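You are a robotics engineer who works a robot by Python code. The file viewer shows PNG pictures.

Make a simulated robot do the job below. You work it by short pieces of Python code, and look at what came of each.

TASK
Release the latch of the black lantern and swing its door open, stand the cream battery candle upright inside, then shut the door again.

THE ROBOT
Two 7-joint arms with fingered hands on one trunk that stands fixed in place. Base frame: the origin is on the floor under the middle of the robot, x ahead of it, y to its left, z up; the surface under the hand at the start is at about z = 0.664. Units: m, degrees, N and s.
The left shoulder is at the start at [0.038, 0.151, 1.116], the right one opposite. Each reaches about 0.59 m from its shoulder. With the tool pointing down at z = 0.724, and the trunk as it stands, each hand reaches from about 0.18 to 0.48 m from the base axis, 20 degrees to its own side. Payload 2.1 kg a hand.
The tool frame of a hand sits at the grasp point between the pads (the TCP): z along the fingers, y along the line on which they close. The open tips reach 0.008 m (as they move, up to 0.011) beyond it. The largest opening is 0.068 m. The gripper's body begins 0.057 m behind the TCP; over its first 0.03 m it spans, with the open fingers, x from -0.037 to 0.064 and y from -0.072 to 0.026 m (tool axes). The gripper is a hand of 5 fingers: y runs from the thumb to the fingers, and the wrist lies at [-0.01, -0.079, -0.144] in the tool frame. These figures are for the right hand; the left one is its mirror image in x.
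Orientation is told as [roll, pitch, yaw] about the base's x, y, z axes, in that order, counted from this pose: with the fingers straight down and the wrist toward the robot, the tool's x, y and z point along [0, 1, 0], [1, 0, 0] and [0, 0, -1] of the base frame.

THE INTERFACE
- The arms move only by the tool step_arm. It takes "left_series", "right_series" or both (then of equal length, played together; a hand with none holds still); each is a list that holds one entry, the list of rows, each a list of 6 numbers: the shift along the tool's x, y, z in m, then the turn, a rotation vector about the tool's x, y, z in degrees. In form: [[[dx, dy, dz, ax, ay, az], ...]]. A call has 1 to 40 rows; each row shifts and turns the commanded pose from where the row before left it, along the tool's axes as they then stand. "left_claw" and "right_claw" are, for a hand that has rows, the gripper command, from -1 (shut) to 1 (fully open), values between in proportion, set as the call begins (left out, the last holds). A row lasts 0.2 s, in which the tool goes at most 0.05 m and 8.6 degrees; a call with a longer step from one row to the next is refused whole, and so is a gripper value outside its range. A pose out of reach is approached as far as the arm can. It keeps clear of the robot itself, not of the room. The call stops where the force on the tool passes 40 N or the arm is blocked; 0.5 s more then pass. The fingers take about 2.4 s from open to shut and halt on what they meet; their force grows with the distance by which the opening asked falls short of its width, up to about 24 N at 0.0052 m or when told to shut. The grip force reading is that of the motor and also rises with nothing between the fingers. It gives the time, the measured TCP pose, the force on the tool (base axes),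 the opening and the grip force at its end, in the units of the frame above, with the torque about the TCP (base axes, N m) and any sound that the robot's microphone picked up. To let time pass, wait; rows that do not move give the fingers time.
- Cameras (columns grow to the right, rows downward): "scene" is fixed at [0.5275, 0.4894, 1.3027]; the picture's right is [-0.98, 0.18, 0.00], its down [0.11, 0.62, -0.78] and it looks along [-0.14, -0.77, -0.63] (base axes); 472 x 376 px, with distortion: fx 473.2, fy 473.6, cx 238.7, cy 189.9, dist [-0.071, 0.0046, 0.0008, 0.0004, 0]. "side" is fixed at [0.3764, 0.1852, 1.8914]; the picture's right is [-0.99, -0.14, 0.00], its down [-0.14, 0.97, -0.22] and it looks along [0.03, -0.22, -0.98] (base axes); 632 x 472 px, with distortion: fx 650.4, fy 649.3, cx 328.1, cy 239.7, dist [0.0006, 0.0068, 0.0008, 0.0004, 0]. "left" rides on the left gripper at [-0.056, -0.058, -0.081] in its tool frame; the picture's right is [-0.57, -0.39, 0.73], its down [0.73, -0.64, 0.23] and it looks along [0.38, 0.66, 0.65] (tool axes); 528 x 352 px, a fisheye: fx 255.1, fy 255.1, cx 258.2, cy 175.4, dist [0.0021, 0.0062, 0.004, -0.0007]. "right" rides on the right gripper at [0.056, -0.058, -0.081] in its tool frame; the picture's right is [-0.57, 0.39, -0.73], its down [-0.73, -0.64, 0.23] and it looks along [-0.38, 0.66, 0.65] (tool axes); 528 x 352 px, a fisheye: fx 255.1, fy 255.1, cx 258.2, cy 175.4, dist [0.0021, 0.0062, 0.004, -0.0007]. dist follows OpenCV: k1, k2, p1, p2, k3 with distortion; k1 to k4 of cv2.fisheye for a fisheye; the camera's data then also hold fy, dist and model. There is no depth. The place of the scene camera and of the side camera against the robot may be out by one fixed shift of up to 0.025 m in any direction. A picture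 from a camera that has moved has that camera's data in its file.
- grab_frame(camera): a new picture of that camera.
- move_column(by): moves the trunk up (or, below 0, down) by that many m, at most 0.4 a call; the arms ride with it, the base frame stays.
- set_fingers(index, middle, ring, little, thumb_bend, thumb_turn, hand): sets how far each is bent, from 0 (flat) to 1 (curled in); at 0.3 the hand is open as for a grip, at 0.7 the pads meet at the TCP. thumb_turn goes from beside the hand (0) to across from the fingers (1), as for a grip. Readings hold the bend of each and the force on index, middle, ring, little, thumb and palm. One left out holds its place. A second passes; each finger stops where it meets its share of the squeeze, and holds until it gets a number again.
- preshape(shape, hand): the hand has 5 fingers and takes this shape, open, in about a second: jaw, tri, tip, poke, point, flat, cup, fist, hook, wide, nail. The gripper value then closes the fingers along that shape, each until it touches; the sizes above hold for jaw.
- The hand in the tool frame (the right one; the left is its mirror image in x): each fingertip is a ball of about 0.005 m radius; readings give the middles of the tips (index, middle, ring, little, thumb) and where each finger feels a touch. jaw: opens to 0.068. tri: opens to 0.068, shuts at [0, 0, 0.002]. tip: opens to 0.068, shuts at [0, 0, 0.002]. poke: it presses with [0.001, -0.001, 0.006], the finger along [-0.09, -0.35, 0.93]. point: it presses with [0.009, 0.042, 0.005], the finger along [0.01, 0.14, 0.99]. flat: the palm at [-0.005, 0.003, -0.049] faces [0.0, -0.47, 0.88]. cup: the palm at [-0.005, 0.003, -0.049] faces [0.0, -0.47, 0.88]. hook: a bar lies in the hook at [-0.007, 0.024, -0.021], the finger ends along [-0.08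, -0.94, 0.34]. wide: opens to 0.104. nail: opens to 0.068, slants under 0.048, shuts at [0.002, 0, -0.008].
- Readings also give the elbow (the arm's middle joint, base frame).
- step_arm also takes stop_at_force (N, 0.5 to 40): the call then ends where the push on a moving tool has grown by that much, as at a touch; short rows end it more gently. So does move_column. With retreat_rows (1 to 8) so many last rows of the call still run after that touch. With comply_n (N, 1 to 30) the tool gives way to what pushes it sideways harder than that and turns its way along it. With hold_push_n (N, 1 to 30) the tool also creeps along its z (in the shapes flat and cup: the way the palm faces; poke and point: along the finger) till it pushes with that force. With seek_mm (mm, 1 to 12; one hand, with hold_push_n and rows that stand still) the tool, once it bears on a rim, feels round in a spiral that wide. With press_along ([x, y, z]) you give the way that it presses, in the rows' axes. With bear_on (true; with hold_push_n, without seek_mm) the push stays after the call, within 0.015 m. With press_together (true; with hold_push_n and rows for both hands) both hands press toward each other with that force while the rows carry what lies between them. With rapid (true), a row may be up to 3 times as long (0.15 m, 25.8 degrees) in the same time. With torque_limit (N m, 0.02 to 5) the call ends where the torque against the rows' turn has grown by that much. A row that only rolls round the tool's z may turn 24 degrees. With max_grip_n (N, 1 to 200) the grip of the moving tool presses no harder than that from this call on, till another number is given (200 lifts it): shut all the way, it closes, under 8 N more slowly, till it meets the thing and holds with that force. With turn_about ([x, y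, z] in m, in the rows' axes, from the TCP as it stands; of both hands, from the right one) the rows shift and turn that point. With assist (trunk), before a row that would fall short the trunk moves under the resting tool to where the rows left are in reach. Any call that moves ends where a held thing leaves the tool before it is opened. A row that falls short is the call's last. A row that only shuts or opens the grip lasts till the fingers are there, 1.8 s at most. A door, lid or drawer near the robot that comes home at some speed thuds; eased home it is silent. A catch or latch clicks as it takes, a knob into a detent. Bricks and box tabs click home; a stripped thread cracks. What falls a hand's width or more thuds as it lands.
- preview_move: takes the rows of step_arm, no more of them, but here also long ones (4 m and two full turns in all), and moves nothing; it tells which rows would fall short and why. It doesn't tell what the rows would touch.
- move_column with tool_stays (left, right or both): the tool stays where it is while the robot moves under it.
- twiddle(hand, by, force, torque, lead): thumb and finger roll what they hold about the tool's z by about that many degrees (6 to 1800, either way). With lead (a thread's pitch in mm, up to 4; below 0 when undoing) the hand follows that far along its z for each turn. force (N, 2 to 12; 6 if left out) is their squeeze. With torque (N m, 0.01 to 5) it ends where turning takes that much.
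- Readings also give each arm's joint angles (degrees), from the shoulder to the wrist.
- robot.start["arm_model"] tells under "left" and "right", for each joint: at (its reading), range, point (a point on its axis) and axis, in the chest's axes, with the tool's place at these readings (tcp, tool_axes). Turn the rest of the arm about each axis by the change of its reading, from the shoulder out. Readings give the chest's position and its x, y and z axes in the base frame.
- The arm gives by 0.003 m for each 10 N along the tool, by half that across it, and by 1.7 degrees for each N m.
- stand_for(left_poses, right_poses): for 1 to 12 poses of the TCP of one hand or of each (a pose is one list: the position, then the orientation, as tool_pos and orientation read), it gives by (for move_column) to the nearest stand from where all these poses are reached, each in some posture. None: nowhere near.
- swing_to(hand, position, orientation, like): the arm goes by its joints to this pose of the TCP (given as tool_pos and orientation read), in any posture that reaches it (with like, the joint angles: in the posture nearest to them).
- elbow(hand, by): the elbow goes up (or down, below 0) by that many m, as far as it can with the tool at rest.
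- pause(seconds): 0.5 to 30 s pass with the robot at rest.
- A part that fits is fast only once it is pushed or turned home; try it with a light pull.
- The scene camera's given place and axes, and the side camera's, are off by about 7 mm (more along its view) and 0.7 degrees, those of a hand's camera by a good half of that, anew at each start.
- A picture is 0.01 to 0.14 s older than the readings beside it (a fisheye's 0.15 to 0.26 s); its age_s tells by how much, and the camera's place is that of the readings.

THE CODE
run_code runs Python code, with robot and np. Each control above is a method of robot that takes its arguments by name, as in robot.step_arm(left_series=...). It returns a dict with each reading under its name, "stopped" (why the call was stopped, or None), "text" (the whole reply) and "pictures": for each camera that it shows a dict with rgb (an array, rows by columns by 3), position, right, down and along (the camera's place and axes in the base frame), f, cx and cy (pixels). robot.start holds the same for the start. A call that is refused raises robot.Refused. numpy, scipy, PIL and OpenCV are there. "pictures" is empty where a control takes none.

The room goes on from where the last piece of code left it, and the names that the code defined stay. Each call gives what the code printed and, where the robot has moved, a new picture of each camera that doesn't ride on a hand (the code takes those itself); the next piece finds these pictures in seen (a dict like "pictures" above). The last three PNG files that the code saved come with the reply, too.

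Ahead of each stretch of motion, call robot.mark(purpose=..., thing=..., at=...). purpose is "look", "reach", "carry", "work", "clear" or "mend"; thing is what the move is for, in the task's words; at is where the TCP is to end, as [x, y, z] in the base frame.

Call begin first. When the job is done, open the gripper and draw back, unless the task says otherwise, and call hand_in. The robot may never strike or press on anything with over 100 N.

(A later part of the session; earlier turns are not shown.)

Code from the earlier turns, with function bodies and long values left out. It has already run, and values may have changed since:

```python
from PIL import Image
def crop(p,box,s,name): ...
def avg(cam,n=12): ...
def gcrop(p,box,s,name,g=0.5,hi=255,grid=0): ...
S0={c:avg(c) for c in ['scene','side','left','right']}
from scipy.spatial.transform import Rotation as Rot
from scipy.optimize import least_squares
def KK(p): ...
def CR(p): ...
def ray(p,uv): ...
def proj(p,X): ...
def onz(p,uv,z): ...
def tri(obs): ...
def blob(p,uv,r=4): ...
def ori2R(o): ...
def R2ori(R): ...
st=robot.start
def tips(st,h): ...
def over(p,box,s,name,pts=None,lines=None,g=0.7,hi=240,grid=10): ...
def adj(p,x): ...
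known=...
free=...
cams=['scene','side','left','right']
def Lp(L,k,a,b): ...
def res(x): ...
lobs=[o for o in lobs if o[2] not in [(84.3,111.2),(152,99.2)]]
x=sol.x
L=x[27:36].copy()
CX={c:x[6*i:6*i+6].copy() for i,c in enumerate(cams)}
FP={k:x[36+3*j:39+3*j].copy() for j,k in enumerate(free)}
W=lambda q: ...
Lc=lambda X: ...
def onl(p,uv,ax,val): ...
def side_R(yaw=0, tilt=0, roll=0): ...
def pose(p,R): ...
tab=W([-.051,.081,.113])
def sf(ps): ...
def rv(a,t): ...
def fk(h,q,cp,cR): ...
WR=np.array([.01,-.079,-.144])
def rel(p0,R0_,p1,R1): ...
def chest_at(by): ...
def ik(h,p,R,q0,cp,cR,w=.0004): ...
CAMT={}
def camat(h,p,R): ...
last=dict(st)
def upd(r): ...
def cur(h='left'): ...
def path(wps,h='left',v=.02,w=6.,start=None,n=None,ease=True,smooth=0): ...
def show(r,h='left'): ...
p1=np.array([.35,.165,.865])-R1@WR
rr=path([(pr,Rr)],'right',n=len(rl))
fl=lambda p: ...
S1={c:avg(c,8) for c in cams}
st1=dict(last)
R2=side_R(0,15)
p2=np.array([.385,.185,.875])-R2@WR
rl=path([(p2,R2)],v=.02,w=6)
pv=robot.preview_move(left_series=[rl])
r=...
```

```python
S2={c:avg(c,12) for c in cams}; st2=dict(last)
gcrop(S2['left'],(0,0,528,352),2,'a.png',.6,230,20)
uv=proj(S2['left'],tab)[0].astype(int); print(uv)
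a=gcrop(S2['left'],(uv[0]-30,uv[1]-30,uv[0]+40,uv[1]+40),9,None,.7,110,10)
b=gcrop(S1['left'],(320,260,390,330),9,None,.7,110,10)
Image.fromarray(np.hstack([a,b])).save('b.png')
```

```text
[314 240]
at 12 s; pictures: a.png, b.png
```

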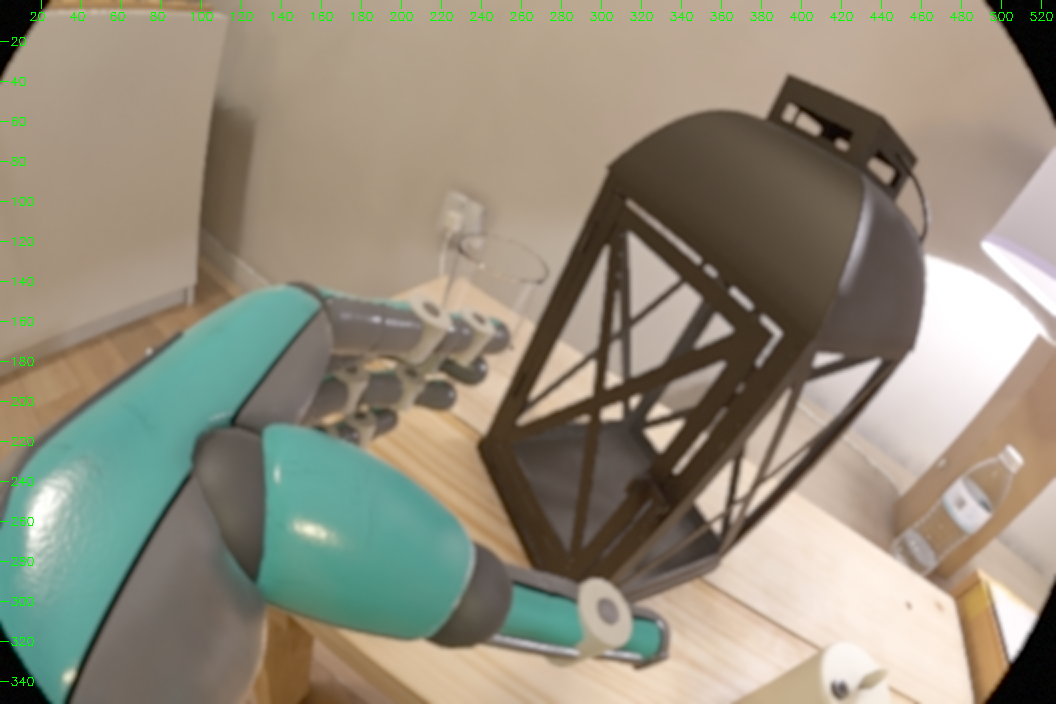

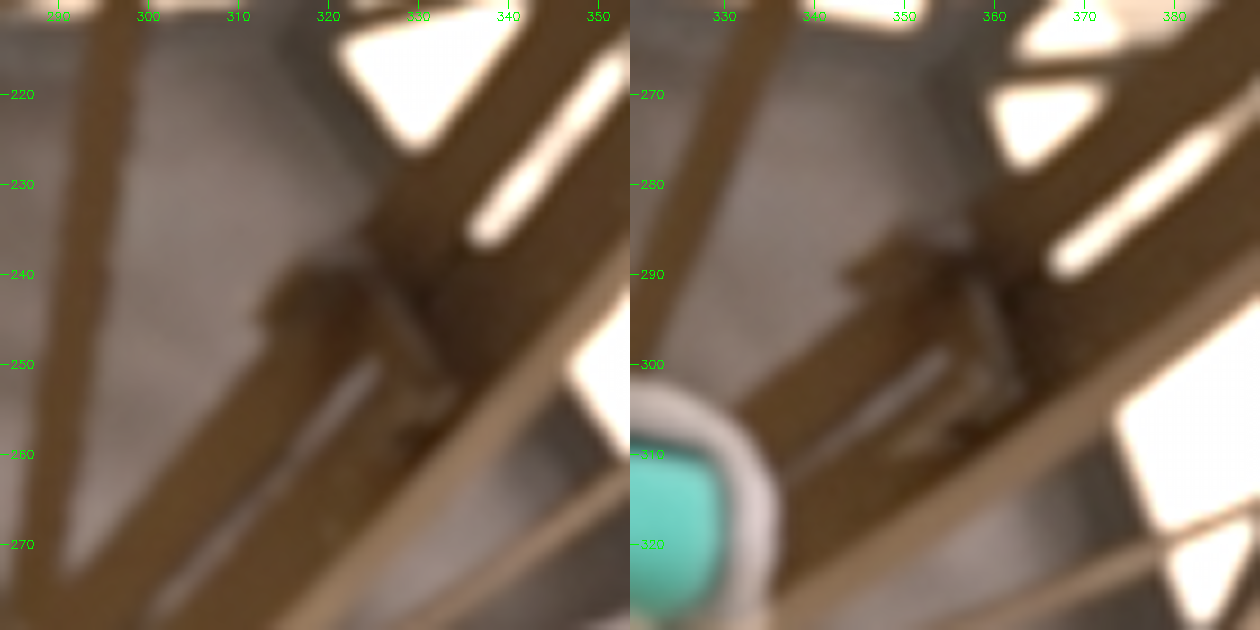

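```python
R3=side_R(0,0); p3=W([-.053,.113,.114])
robot.mark(purpose='reach',thing='latch of the black lantern',at=fl(p3))
r=upd(robot.preshape(shape='tip',hand='left')); show(r)
rl=path([(p3,R3)],v=.02,w=6); pv=robot.preview_move(left_series=[rl]); print(pv['text'])
if 'every row' in pv['text']:
    r=upd(robot.step_arm(left_series=[rl],left_claw=-.35)); show(r)
S3={c:avg(c,16) for c in cams}; st3=dict(last)
gcrop(S3['left'],(0,0,528,352),2,'a.png',.6,230,20)
uv=proj(S3['left'],tab)[0].astype(int); print(uv)
a=gcrop(S3['left'],(uv[0]-50,uv[1]-40,uv[0]+60,uv[1]+60),9,'b.png',.7,110,10)
```

```text
stopped None | t 13.2
{'left_tool_pos': [0.4839, 0.0581, 0.8487], 'left_orientation': [-74.8, -0.3, 8.4], 'left_contact_force': [-1.2, 0.0, 0.0], 'left_ft_torque': [0.03, -0.02, -0.04], 'left_width': 0.0656, 'left_finger_force': 0.1, 'left_shape': 'tip', 'left_bend': [0.3, 0.92, 0.93, 0.92, 0.33, 0.97], 'left_finger forces': [0.1, 0.0, 0.0, 0.0, 0.0, 0.0], 'left_fingertips': [[0.0005, 0.0377, 0.0025], [0.0062, -0.0017, -0.0292], [0.0159, -0.004, -0.0335], [0.0237, -0.0058, -0.0357], [0.0001, -0.038, 0.0008]], 'left_joint angles': [90.5, 34.6, -26.7, 99.3, 70.8, -64.4, 83.9], 'left_elbow': [0.2782, 0.2636, 0.7226], 'trunk travel left (down, up)': [-0.006, 0.898], 'chest position': [0.0798, -0.0005, 0.7675], 'chest axes': [[0.9412, 0.0, -0.3377], [0.0, 1.0, 0.0], [0.3377, 0.0, 0.9412]]}
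every row is in reach
left fingertips at the last pose, as now bent (base frame): [[0.563, -0.002, 0.777], [0.519, 0.024, 0.771], [0.515, 0.027, 0.761], [0.514, 0.029, 0.753], [0.487, -0.012, 0.778]]
stopped None | t 15.0
{'left_tool_pos': [0.5265, -0.0049, 0.7771], 'left_orientation': [-90.2, 0.4, 8.5], 'left_contact_force': [0.2, 0.3, -0.5], 'left_ft_torque': [0.0, 0.0, 0.01], 'left_width': 0.0207, 'left_finger_force': 0.0, 'left_shape': 'tip', 'left_bend': [0.57, 0.93, 0.95, 0.96, 0.59, 1.0], 'left_finger forces': [0.1, 0.0, 0.0, 0.1, 0.1, 0.0], 'left_fingertips': [[0.0004, 0.0163, 0.0035], [0.0059, -0.0024, -0.0311], [0.0154, -0.0047, -0.0361], [0.0239, -0.0059, -0.0409], [0.0007, -0.0156, 0.0019]], 'left_joint angles': [74.1, 20.1, -29.9, 91.8, 58.6, -39.0, 81.7], 'left_elbow': [0.2775, 0.2152, 0.6583], "left joints allow a turn about the tool's z of": [20.0, -90.0], 'trunk travel left (down, up)': [-0.006, 0.898], 'chest position': [0.08, -0.0009, 0.7675], 'chest axes': [[0.9412, 0.0002, -0.3379], [0.0, 1.0, 0.0005], [0.3379, -0.0004, 0.9412]]}
[309 229]
at 15 s; pictures: scene, side, a.png, b.png
```

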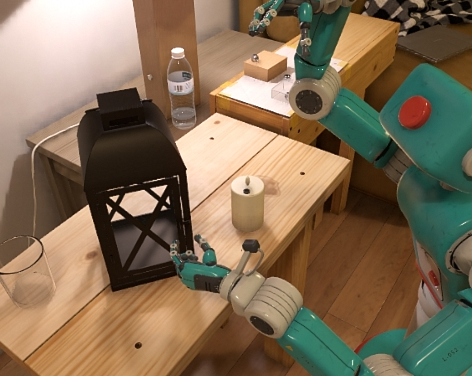

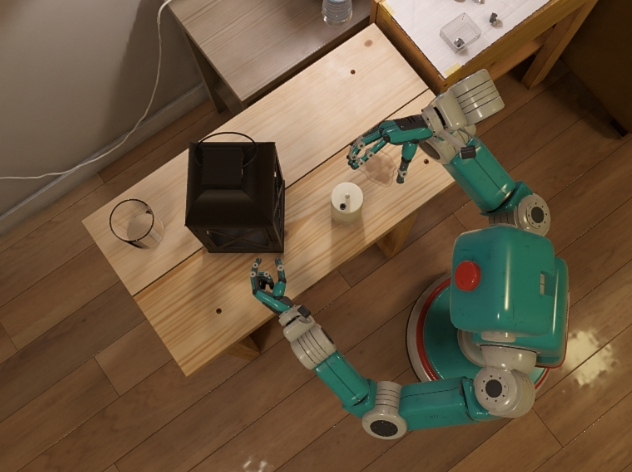

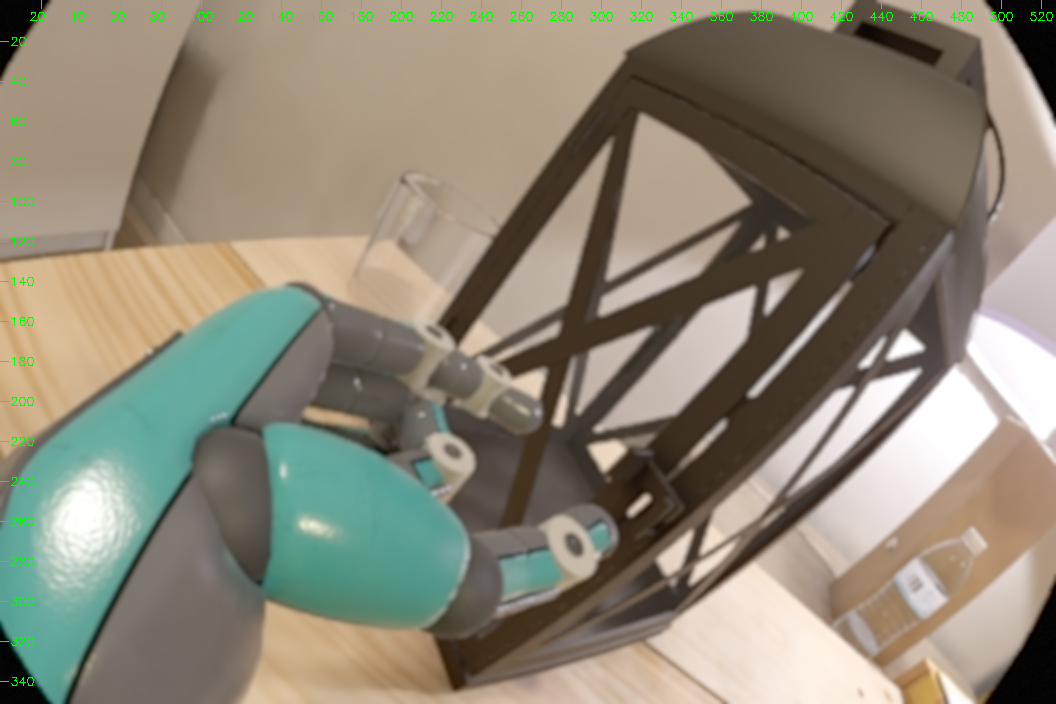

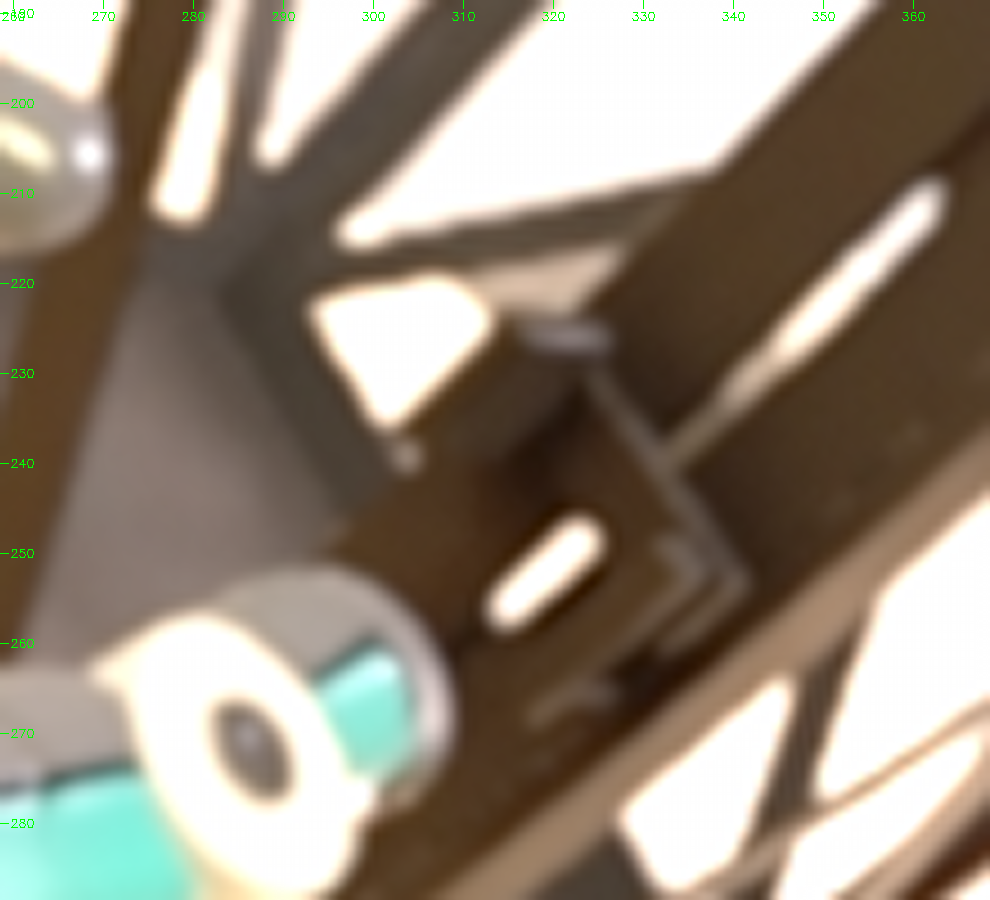

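```python
def boxl(lo,hi,f=None):
    f=f or W; ls=[]
    import itertools
    for ax in range(3):
        o=[i for i in range(3) if i!=ax]
        for a,b in itertools.product((0,1),(0,1)):
            A=np.zeros(3);B=np.zeros(3); A[ax]=lo[ax];B[ax]=hi[ax]
            A[o[0]]=B[o[0]]=(lo,hi)[a][o[0]]; A[o[1]]=B[o[1]]=(lo,hi)[b][o[1]]; ls.append((f(A),f(B)))
    return ls
pts=np.array([Lp(L,k,a,b) for k in 'brc' for a in(-1,1) for b in(-1,1)]+[W([0,.069,.111]),FP['btn'],FP['h3']])
for S,s_,n in [(S2,st2,'a.png'),(S3,st3,'b.png')]:
    over(adj(S['left'],CX['left']),(200,0,528,352),3.4,n,np.vstack([pts,tips(s_,'left')]),g=.6,hi=220,grid=20)
over(adj(S1['left'],CX['left']),(200,80,528,352),3.4,'c.png',np.vstack([pts,tips(st1,'left')]),g=.6,hi=220,grid=20)
for S,s_ in [(S1,st1),(S2,st2),(S3,st3)]:
    p_,R_=np.array(s_['left_tool_pos']),ori2R(s_['left_orientation']); print(R_.T@(S['left']['position']-p_),np.degrees(Rot.from_matrix(CAMT['left'][1].T@R_.T@CR(S['left'])).as_rotvec()))
    print(p_, fk('left',s_['left_joint angles'],np.array(s_['chest position']),np.array(s_['chest axes']).T)[0])
```

```text
[-0.0542 -0.0569 -0.0826] [-0.2582  0.1192  0.0247]
[0.4859 0.0751 0.8506] [0.4825 0.0767 0.8519]
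[-0.055  -0.0563 -0.0801] [-0.0886  0.1655  0.0123]
[0.4833 0.0588 0.8496] [0.48   0.058  0.8528]
[-0.0553 -0.0578 -0.0813] [-0.1087  0.1421  0.2011]
[ 0.5265 -0.0049  0.7771] [ 0.5228 -0.0047  0.7809]
at 15 s; pictures: a.png, b.png, c.png
```

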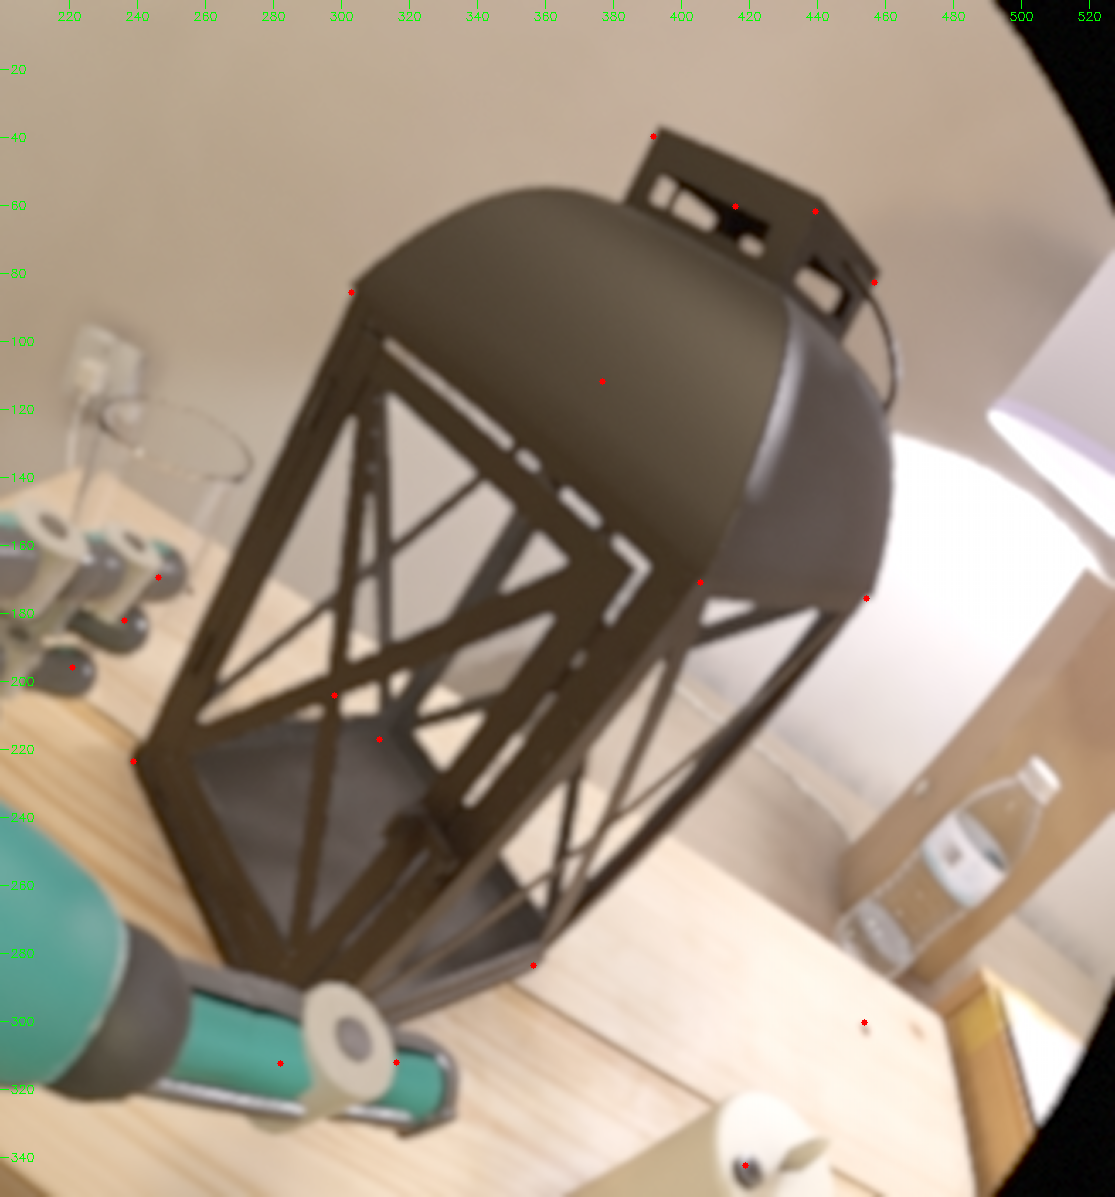

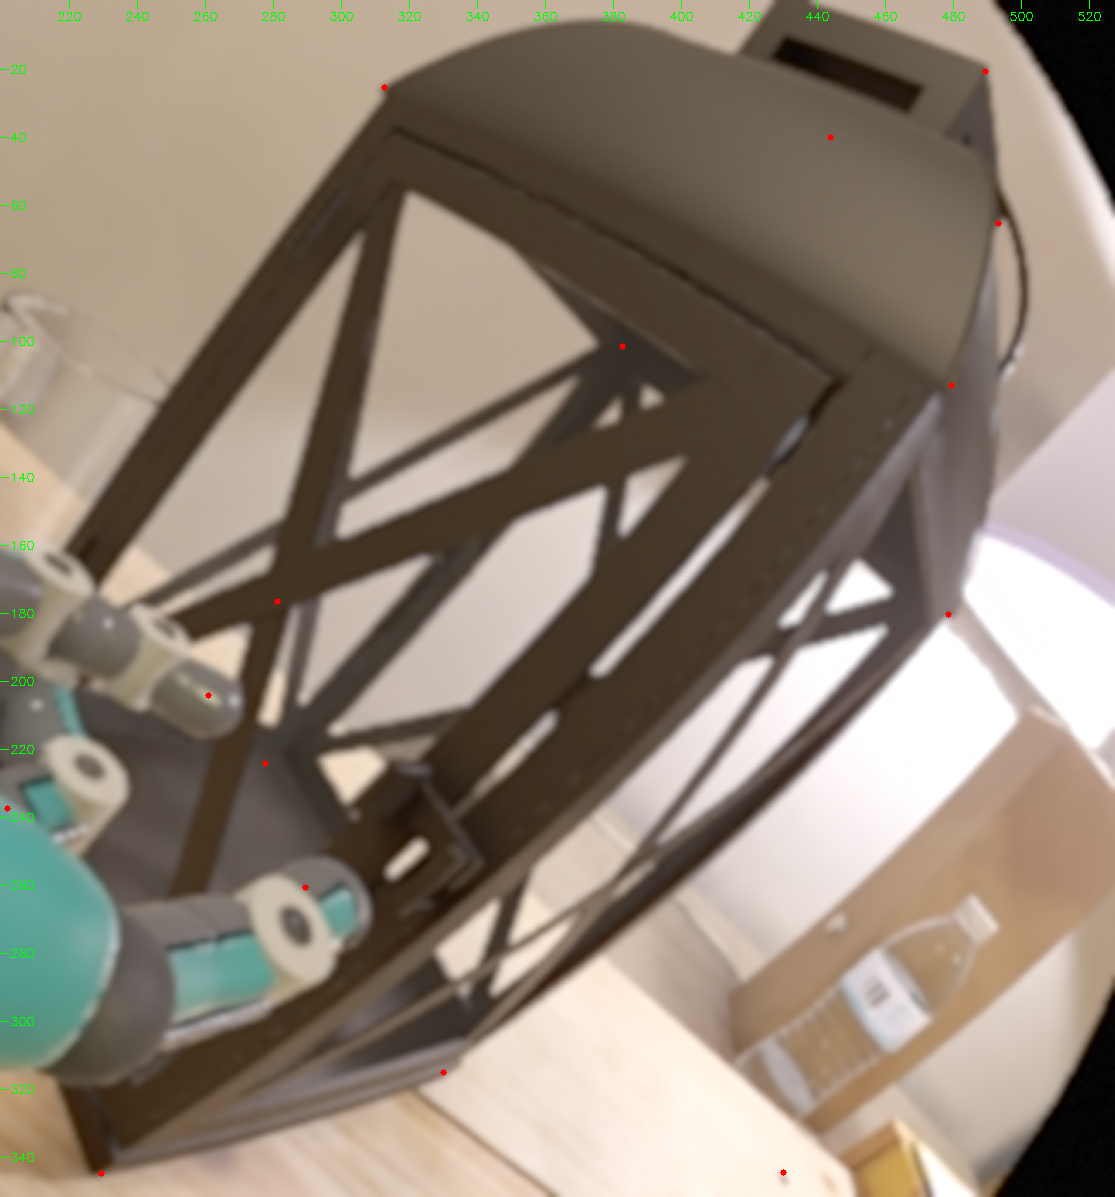

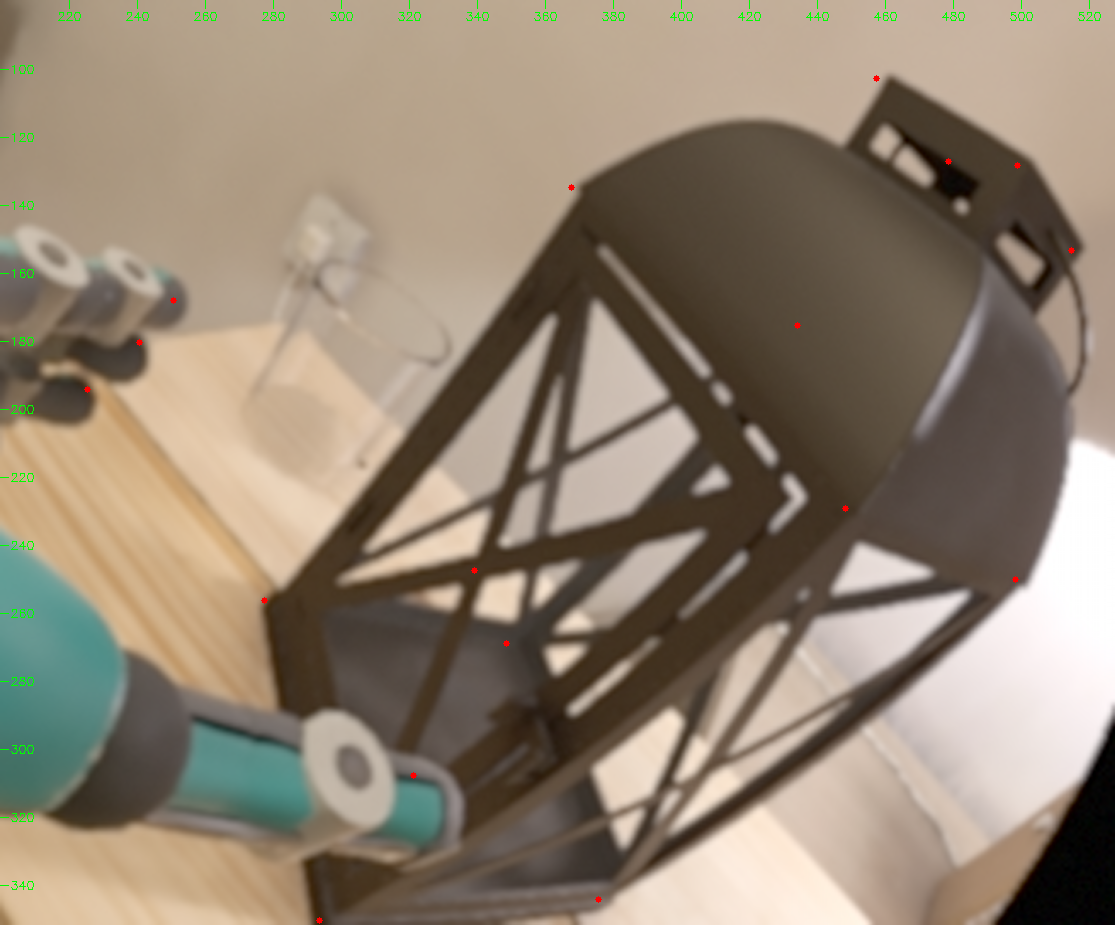

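```python
views={'L0':(S0['left'],st),'L1':(S1['left'],st1),'L2':(S2['left'],st2),'L3':(S3['left'],st3)}
ms=[(ori2R(s_['left_orientation']).T@(P_['position']-np.array(s_['left_tool_pos'])),ori2R(s_['left_orientation']).T@CR(P_)) for P_,s_ in views.values()]
MT=(np.array([-.0557,-.0577,-.0811]),Rot.from_matrix([m[1] for m in ms]).mean().as_matrix())
def toolpose(P_,s_):
    Ra=ori2R(s_['left_orientation']); Rb=CR(P_)@MT[1].T; R=Rot.from_matrix([Ra,Rb]).mean().as_matrix()
    return (np.array(s_['left_tool_pos'])+P_['position']-R@MT[0])/2,R
def lcam(P_,p,R,mx):
    q=dict(P_); q['position']=p+R@MT[0]; q['right'],q['down'],q['along']=(R@MT[1]).T; return adj(q,mx)
lobs2=[('L0' if c=='left' else c,k,uv) for c,k,uv in lobs]+[
('L1',('r',1,1),(369.7,134.2)),('L1',('c',1,1),(461,101.5)),('L1',('c',-1,1),(502.5,126)),('L1',('c',-1,-1),(518.5,152.3)),('L1',('r',-1,-1),(501.5,251.5)),('L1',('b',-1,-1),(378,346)),('L1',('b',1,1),(277,258)),
('L2',('r',1,1),(303,83.5)),('L2',('c',1,1),(393.5,36.3)),('L2',('c',-1,1),(441,57.5)),('L2',('c',-1,-1),(458.8,79.3)),('L2',('r',-1,-1),(456.3,174.3)),('L2',('b',-1,-1),(357.5,284)),('L2',('b',1,1),(238,223.5)),
('L3',('r',1,1),(311.7,25.5)),('L3',('c',-1,1),(490,19)),('L3',('r',-1,1),(480,113.5)),('L3',('b',-1,1),(228.5,345.7))]
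free2={k:[('L0' if c=='left' else c,uv) for c,uv in o] for k,o in free.items()}
free2['h3']+=[('L2',blob(S2['left'],(454,302),3)),('L3',blob(S3['left'],(430,346),3))]
free2['btn']+=[('L2',(419.3,344))]
free2['X']=[('scene',(146,230.5)),('side',(235.7,238)),('L1',(341,246)),('L2',(298.5,201.5)),('L3',(283,173.5))]
free2['gTR']=[('scene',(177.5,175.2)),('L1',(435.5,225.7)),('L2',(389.5,166.5)),('L3',(445.5,112.5))]
free2['otabB']=[('L1',(342.7,290)),('L2',(311,244.7)),('right',(163,60))]
free2['otabT']=[('L1',(353.5,286)),('L2',(320,237.5)),('L3',(320.5,225.5)),('right',(168.6,58.5))]
free2['barEnd']=[('L1',(362.3,303)),('L2',(334,253)),('L3',(341,253.5)),('scene',(189.3,220))]
tipobs=[([-.004,.038,.002],(246,167.5)),([.007,.039,.003],(235,184)),([.018,.039,0],(220,197)),([0,-.039,.001],(322,316)),([0,.016,.0033],(261,206.5)),([0.0005,-.016,.002],(295,265))]
def bundle():
    vk=list(views); tp={k:toolpose(*views[k]) for k in vk}; n0=36+6*len(vk)
    def mk(x):
        C={c:adj(S0[c],x[6*i:6*i+6]) for i,c in enumerate(cams) if c!='left'}
        for j,k in enumerate(vk):
            d=x[36+6*j:42+6*j]; C[k]=lcam(views[k][0],tp[k][0]+d[:3],Rot.from_rotvec(d[3:]).as_matrix()@tp[k][1],x[12:18])
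        return C
    def res(x):
        C=mk(x); sh=x[24:27]; L=x[27:36]; r=[]
        for i,c in enumerate(cams):
            if i<2: r+=list((x[6*i:6*i+3]-CR(S0[c]).T@sh)/[.004,.004,.007])+list(x[6*i+3:6*i+6]/np.radians(.45))
            else: r+=list(x[6*i:6*i+3]/[.002,.002,.004])+list(x[6*i+3:6*i+6]/np.radians(.3))
        r+=list(sh/.015); r.append((L[2]-.664)/.004)
        for j in range(len(vk)): r+=list(x[36+6*j:42+6*j]/[.0006,.0006,.0006,.002,.002,.002])
        ct=lcam(S0['left'],np.zeros(3),np.eye(3),x[12:18])
        for X,uv in tipobs: r+=list((proj(ct,X)[0]-uv)/1.5)
        for c,X,uv in known: r+=list((proj(C[c],X)[0]-uv)/1.0)
        for j,(k,o) in enumerate(free2.items()):
            X=x[n0+3*j:n0+3+3*j]
            for c,uv in o: r+=list((proj(C[c],X)[0]-uv)/(.4 if k[0]=='h' else .8))
            if k[0] in 'ht': r.append((X[2]-L[2])/.0005)
        for c,k,uv in lobs2: r+=list((proj(C[c],Lp(L,*k))[0]-uv)/.7)
        return np.array(r)
    xi=np.r_[x[:36],np.zeros(6*len(vk))]; C=mk(xi)
    xi=np.r_[xi,np.concatenate([tri([(C[c],uv) for c,uv in o])[0] for o in free2.values()])]
    s=least_squares(res,xi,loss='soft_l1',x_scale=.001)
    return s,mk(s.x),{k:s.x[n0+3*j:n0+3+3*j] for j,k in enumerate(free2)},res(s.x)
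s2,C,FP,rs=bundle(); print(np.abs(rs).max(),np.sqrt((rs**2).mean())); x2=s2.x
print(x2[:24].reshape(4,6),x2[36:60].reshape(4,6)); L=x2[27:36].copy(); print(L,np.degrees(L[3]))
RL=Rot.from_euler('z',L[3]).as_matrix(); OL=L[:3].copy(); U,V,Z=RL.T; MX=x2[12:18].copy(); CX={c:x2[6*i:6*i+6].copy() for i,c in enumerate(cams)}
for k in FP: print(k,FP[k],Lc(FP[k]))
ct=lcam(S0['left'],np.zeros(3),np.eye(3),MX); print([ (proj(ct,X)[0]-uv).round(1) for X,uv in tipobs])
print('tool now',Lc(toolpose(*views['L3'])[0]+x2[54:57]),Lc(cur()[0]))
```

```text
2.5131619571277466 0.6477684583520872
[[-0.0098  0.0198  0.0159 -0.0137  0.001   0.0112]
 [-0.011  -0.0003  0.0045 -0.0018 -0.0053 -0.0036]
 [-0.0002 -0.0004  0.0101  0.0027 -0.0001  0.0043]
 [ 0.0011 -0.0002 -0.0009 -0.0006  0.0014  0.0039]] [[-0.0001 -0.0002  0.     -0.0002  0.0001 -0.0012]
 [ 0.0007  0.0004 -0.0005  0.0005  0.0008  0.0011]
 [-0.     -0.0009 -0.0007 -0.001   0.0009  0.0004]
 [-0.0013  0.0011  0.0014  0.0005 -0.0005 -0.0005]]
[ 0.5961 -0.1088  0.663   0.1466  0.0717  0.0714  0.0285  0.2128  0.2999] 8.401624006971726
h1 [0.6173 0.0808 0.6626] [ 0.0487  0.1844 -0.0003]
h2 [ 0.2634 -0.2704  0.663 ] [-0.3527 -0.1113  0.    ]
h3 [ 0.4334 -0.441   0.6628] [-0.2095 -0.305  -0.0002]
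tc1 [0.6533 0.2082 0.663 ] [ 0.1028  0.3052 -0.    ]
tc2 [ 0.406  -0.5581  0.6629] [-0.2538 -0.4167 -0.    ]
btn [ 0.4124 -0.1311  0.7502] [-0.1851  0.0048  0.0873]
flame [ 0.4068 -0.1495  0.7593] [-0.1933 -0.0127  0.0964]
X [ 0.586  -0.0394  0.7774] [0.0001 0.0701 0.1145]
gTR [ 0.5298 -0.0495  0.8667] [-0.0569  0.0683  0.2037]
otabB [ 0.5335 -0.0319  0.7733] [-0.0507  0.0852  0.1104]
otabT [ 0.5336 -0.0366  0.7829] [-0.0513  0.0805  0.1199]
barEnd [ 0.5181 -0.0451  0.7807] [-0.0678  0.0743  0.1178]
[array([0.8, 0.6]), array([ 1. , -0.8]), array([0.8, 0. ]), array([-1.1,  0.5]), array([ 0.8, -0.8]), array([-3. ,  0.1])]
tool now [-0.0549  0.1143  0.1153] [-0.0537  0.1129  0.1141]
at 15 s; pictures: none, as the robot has not moved
```

```python
latch=boxl([-.0525,.0755,.110],[-.0495,.0855,.120])+boxl([-.068,.0735,.112],[-.05,.0752,.118])
keeper=boxl([-.0675,.0772,.106],[-.0625,.0787,.118])+boxl([-.0675,.07,.1045],[-.0625,.0787,.106])
a=over(C['L3'],(285,205,355,285),9,None,lines=latch+keeper,g=.9,hi=80); b=over(C['L3'],(285,205,355,285),9,None,g=1.2,hi=60)
Image.fromarray(np.hstack([a,b])).save('a.png')
a=over(C['right'],(150,48,180,78),20,None,lines=latch+keeper,g=.7,hi=200); b=over(C['scene'],(168,210,198,240),20,None,lines=latch+keeper,g=.8,hi=70)
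c=over(C['side'],(258,228,288,258),20,None,lines=latch+keeper,g=1,hi=70); d=over(C['L0'],(305,10,335,40),20,None,lines=latch+keeper,g=.6,hi=130)
Image.fromarray(np.vstack([np.hstack([a,b]),np.hstack([c,d])])).save('b.png')
for uv in [(170,62),(171,64.5)]: print([onl(C['right'],uv,2,z) for z in (.115,)])
```

```text
[array([-0.0486,  0.0753,  0.115 ])]
[array([-0.0508,  0.0713,  0.115 ])]
at 15 s; pictures: a.png, b.png
```

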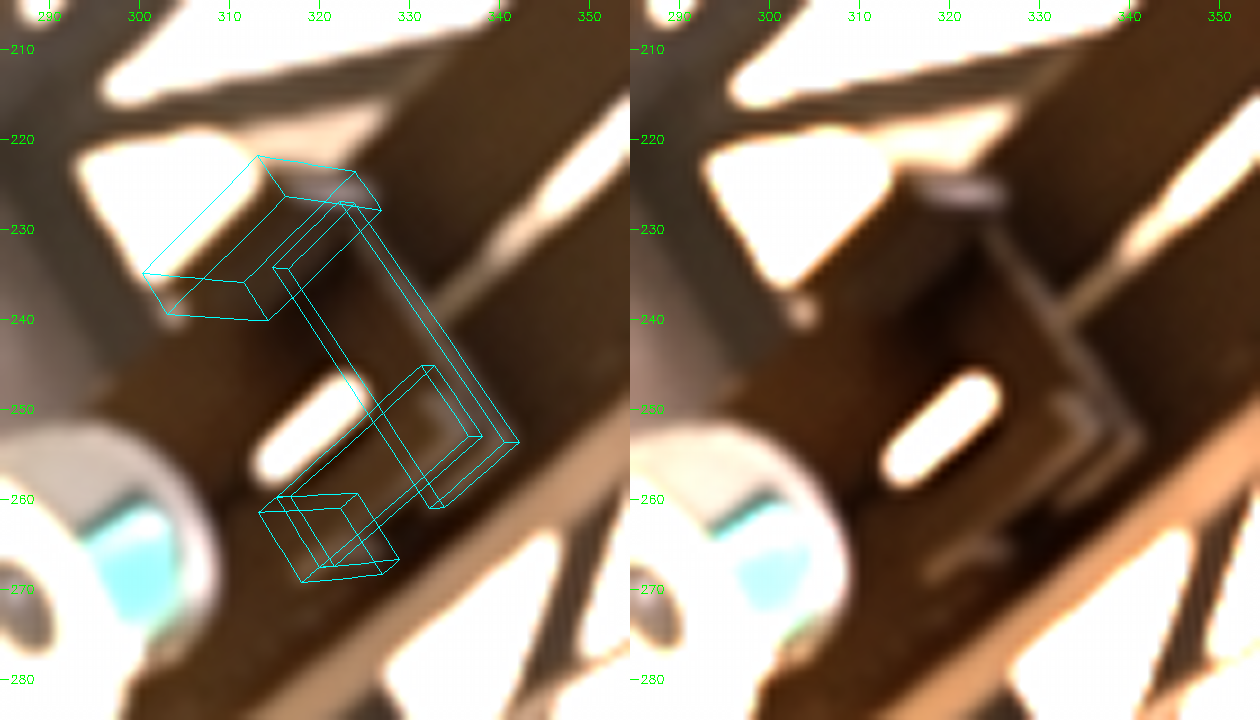

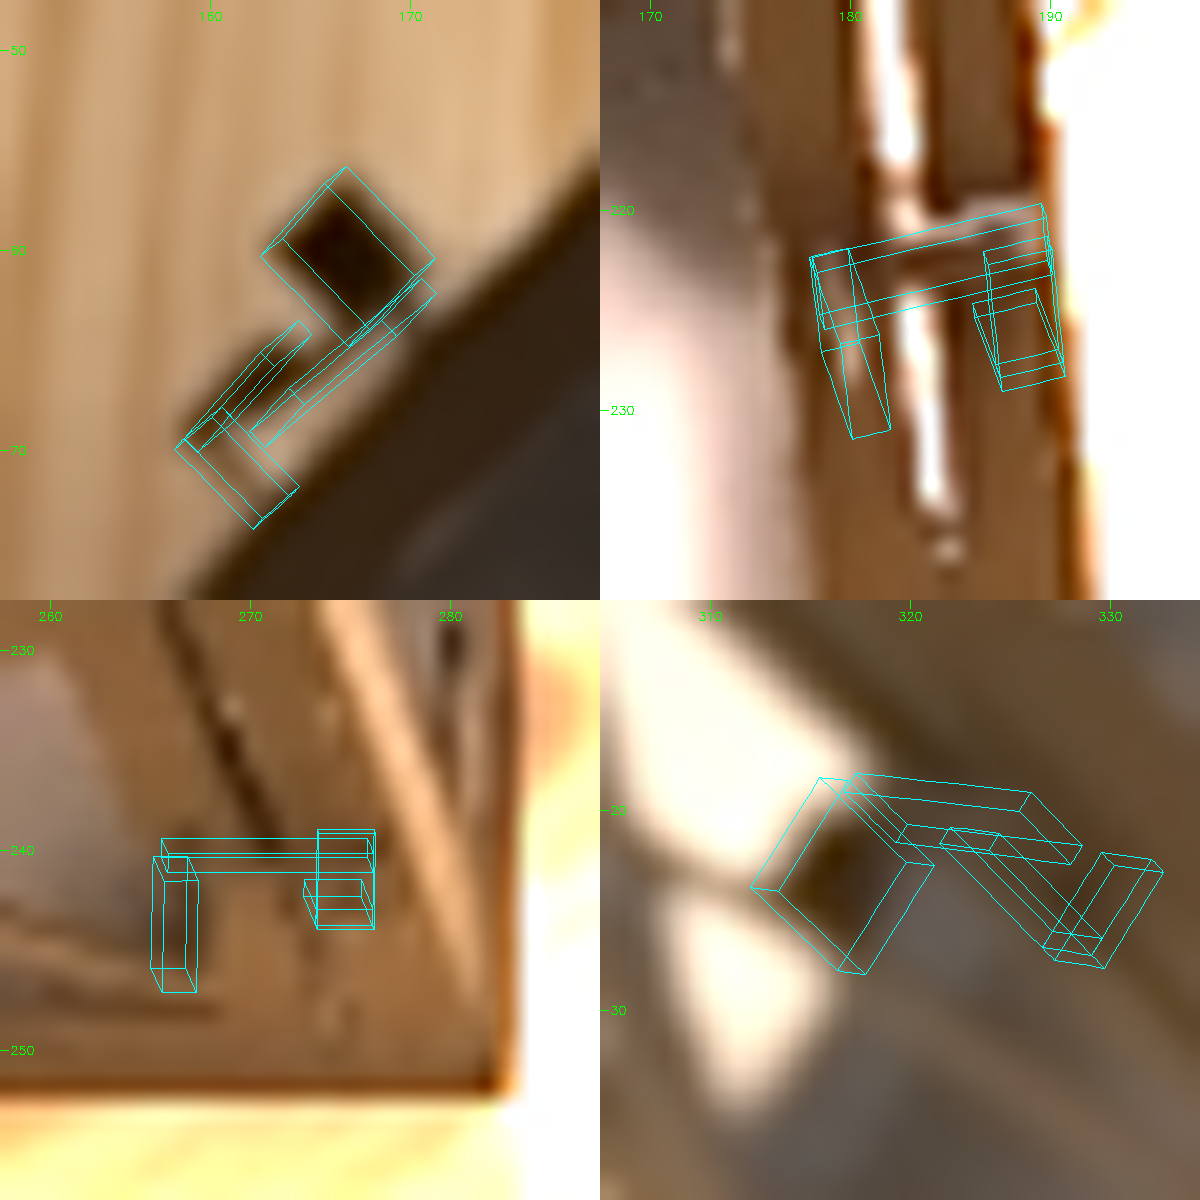

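```python
def dmove(dl,R=None,**kw):
    p,Rc=cur(); return path([(p+RL@np.array(dl),Rc if R is None else R)],**kw)
robot.mark(purpose='reach',thing='latch of the black lantern',at=fl(W([-.051,.0845,.1155])))
rl=dmove(np.array([-.051,.0945,.1155])-[-.0549,.1143,.1153],side_R(),v=.006)
r=upd(robot.step_arm(left_series=[rl],left_claw=-.75)); show(r)
def look(n=12):
    P_=avg('left',n); p,R=toolpose(P_,last); c=lcam(P_,p,R,MX); c['tp']=p; c['tR']=R; c['tips']=p+np.array(last['left_fingertips'])@R.T; c['raw']=P_; c['st']=dict(last); return c
c4=look(); print(Lc(c4['tp']),Lc(cur()[0]),Lc(c4['tips'][[0,4]]))
def latchpic(c,lines,name='a.png',X=None):
    uv=proj(c,W([-.055,.08,.115]) if X is None else X)[0].astype(int); bx=(max(uv[0]-55,0),max(uv[1]-50,0),uv[0]+45,uv[1]+50)
    a=over(c,bx,6.5,None,c['tips'],lines=lines,g=.7,hi=130); b=over(c,bx,6.5,None,g=.8,hi=100); Image.fromarray(np.hstack([a,b])).save(name)
latch=boxl([-.0525,.0755,.110],[-.0505,.085,.120])+boxl([-.068,.0735,.112],[-.05,.0752,.118])
keeper=boxl([-.0675,.0772,.106],[-.064,.0787,.117])+boxl([-.0675,.07,.1045],[-.064,.0787,.106])
latchpic(c4,latch+keeper)
pts=np.array([Lp(L,k,a,b) for k in 'brc' for a in(-1,1) for b in(-1,1)]+[FP['X'],FP['gTR']])
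over(c4,(0,0,528,352),2,'b.png',pts,g=.6,grid=20)
```

```text
stopped None | t 16.4
{'left_tool_pos': [0.5323, -0.0232, 0.7786], 'left_orientation': [-90.3, -0.1, 8.4], 'left_contact_force': [-1.0, 0.6, 0.1], 'left_ft_torque': [0.01, -0.01, 0.0], 'left_width': 0.0096, 'left_finger_force': 0.0, 'left_shape': 'tip', 'left_bend': [0.66, 0.93, 0.96, 0.97, 0.64, 1.0], 'left_finger forces': [0.1, 0.0, 0.0, 0.1, 0.1, 0.0], 'left_fingertips': [[-0.0014, 0.0087, 0.0019], [0.0052, -0.0017, -0.0314], [0.0161, -0.0058, -0.0379], [0.0239, -0.0042, -0.0415], [-0.0003, -0.0075, 0.0008]], 'left_joint angles': [75.8, 16.0, -31.3, 88.1, 55.7, -37.8, 81.8], 'left_elbow': [0.284, 0.1953, 0.658], "left joints allow a turn about the tool's z of": [20.0, -90.0], 'trunk travel left (down, up)': [-0.006, 0.898], 'chest position': [0.08, -0.0009, 0.7675], 'chest axes': [[0.9412, 0.0002, -0.3379], [0.0, 1.0, 0.0006], [0.3379, -0.0005, 0.9412]]}
[-0.05    0.0939  0.115 ] [-0.0506  0.094   0.1156] [[-0.0413  0.092   0.1165]
 [-0.0575  0.0931  0.1153]]
at 16 s; pictures: scene, side, a.png, b.png
```

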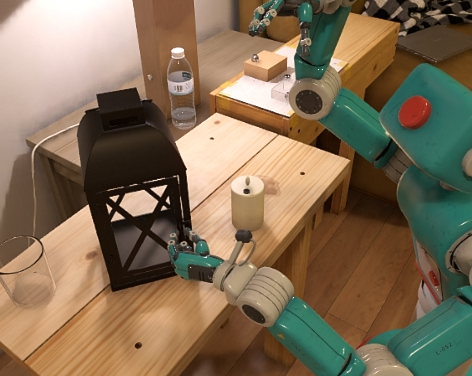

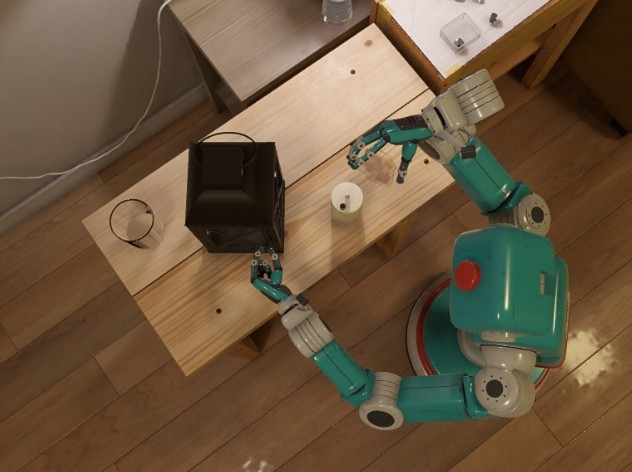

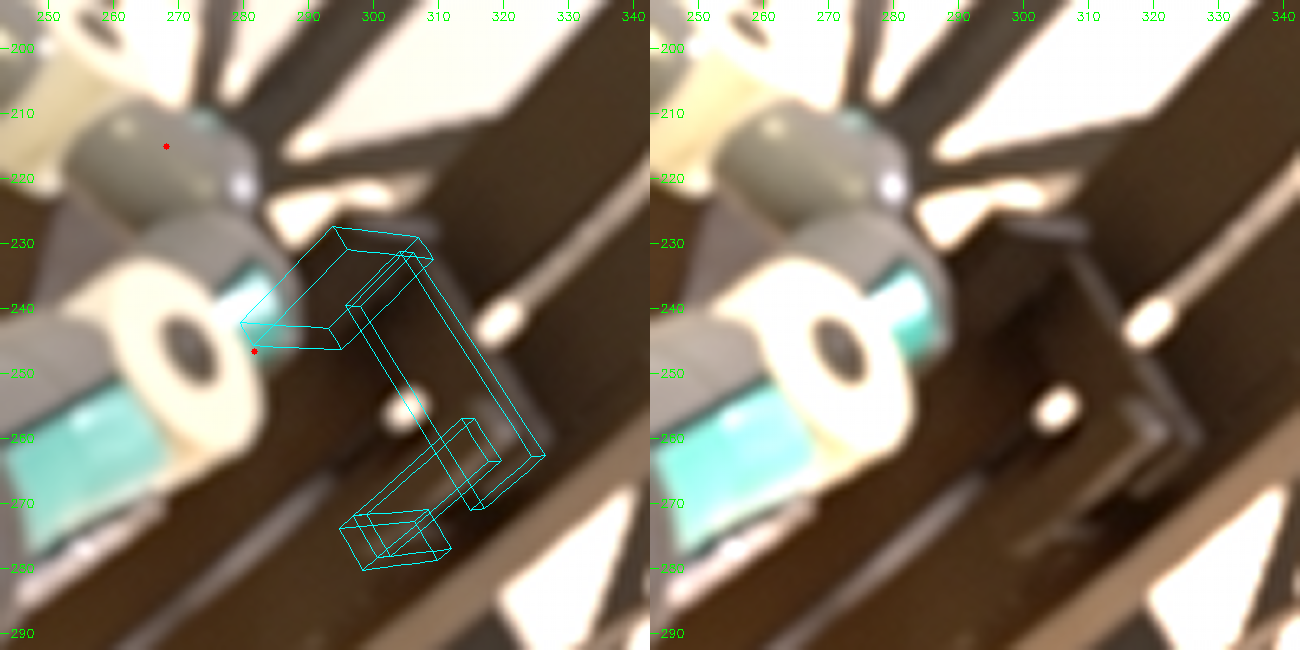

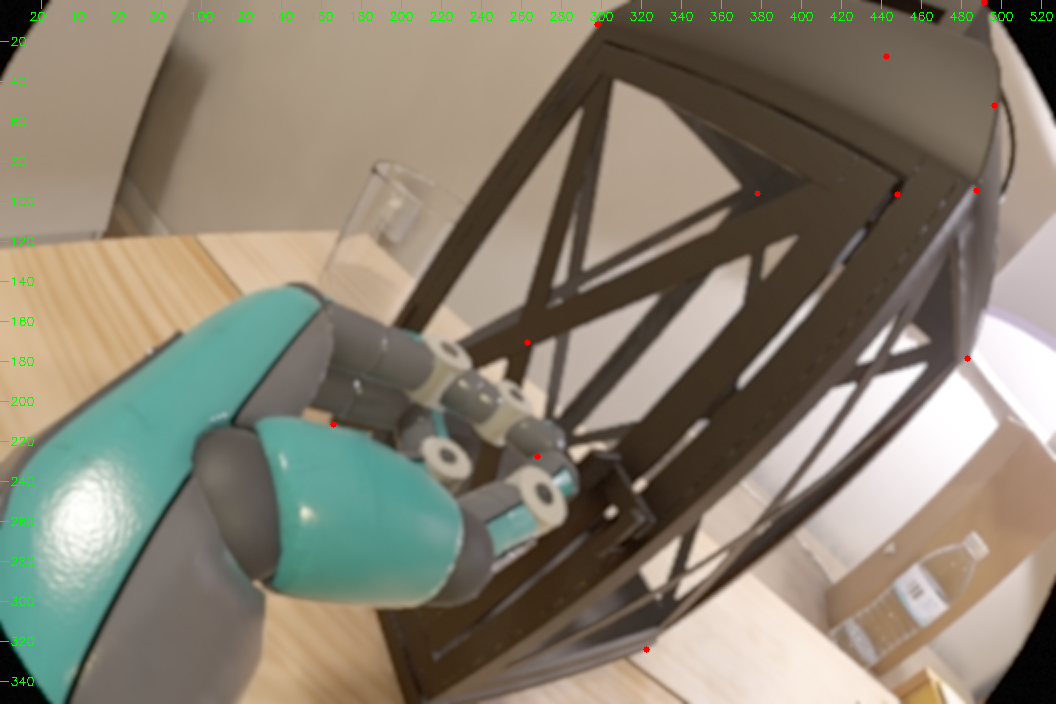

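```python
pv=robot.preview_move(left_series=[[[0,0,0,0,0,0]]]); T=np.array(pv['left fingertips at the last pose, as now bent (base frame)']); print(Lc(T))
for y in [.009,.007,.005,-.005,-.007,-.009]: print(y,proj(ct,[0,y,.002]))
a=gcrop(c4,(230,185,310,285),8,None,.7,220,10); b=gcrop(C['L3'],(230,185,310,285),8,None,.7,220,10); Image.fromarray(np.hstack([a,b])).save('a.png')
sc=adj(avg('scene'),CX['scene']); sd=adj(avg('side'),CX['side'])
a=over(sc,(160,210,210,265),12,None,c4['tips'][[0,4]]); b=over(sd,(245,230,295,285),12,None,c4['tips'][[0,4]]); Image.fromarray(np.hstack([a,b])).save('b.png')
```

```text
[[-0.0434  0.0901  0.115 ]
 [-0.0526  0.1238  0.108 ]
 [-0.0557  0.1303  0.098 ]
 [-0.0561  0.1344  0.09  ]
 [-0.0584  0.0913  0.114 ]]
0.009 [[266.0959 216.7297]]
0.007 [[268.01   220.1597]]
0.005 [[269.9634 223.6558]]
-0.005 [[280.3265 242.1288]]
-0.007 [[282.5185 246.0203]]
-0.009 [[284.7499 249.9761]]
at 16 s; pictures: scene, side, a.png, b.png
```

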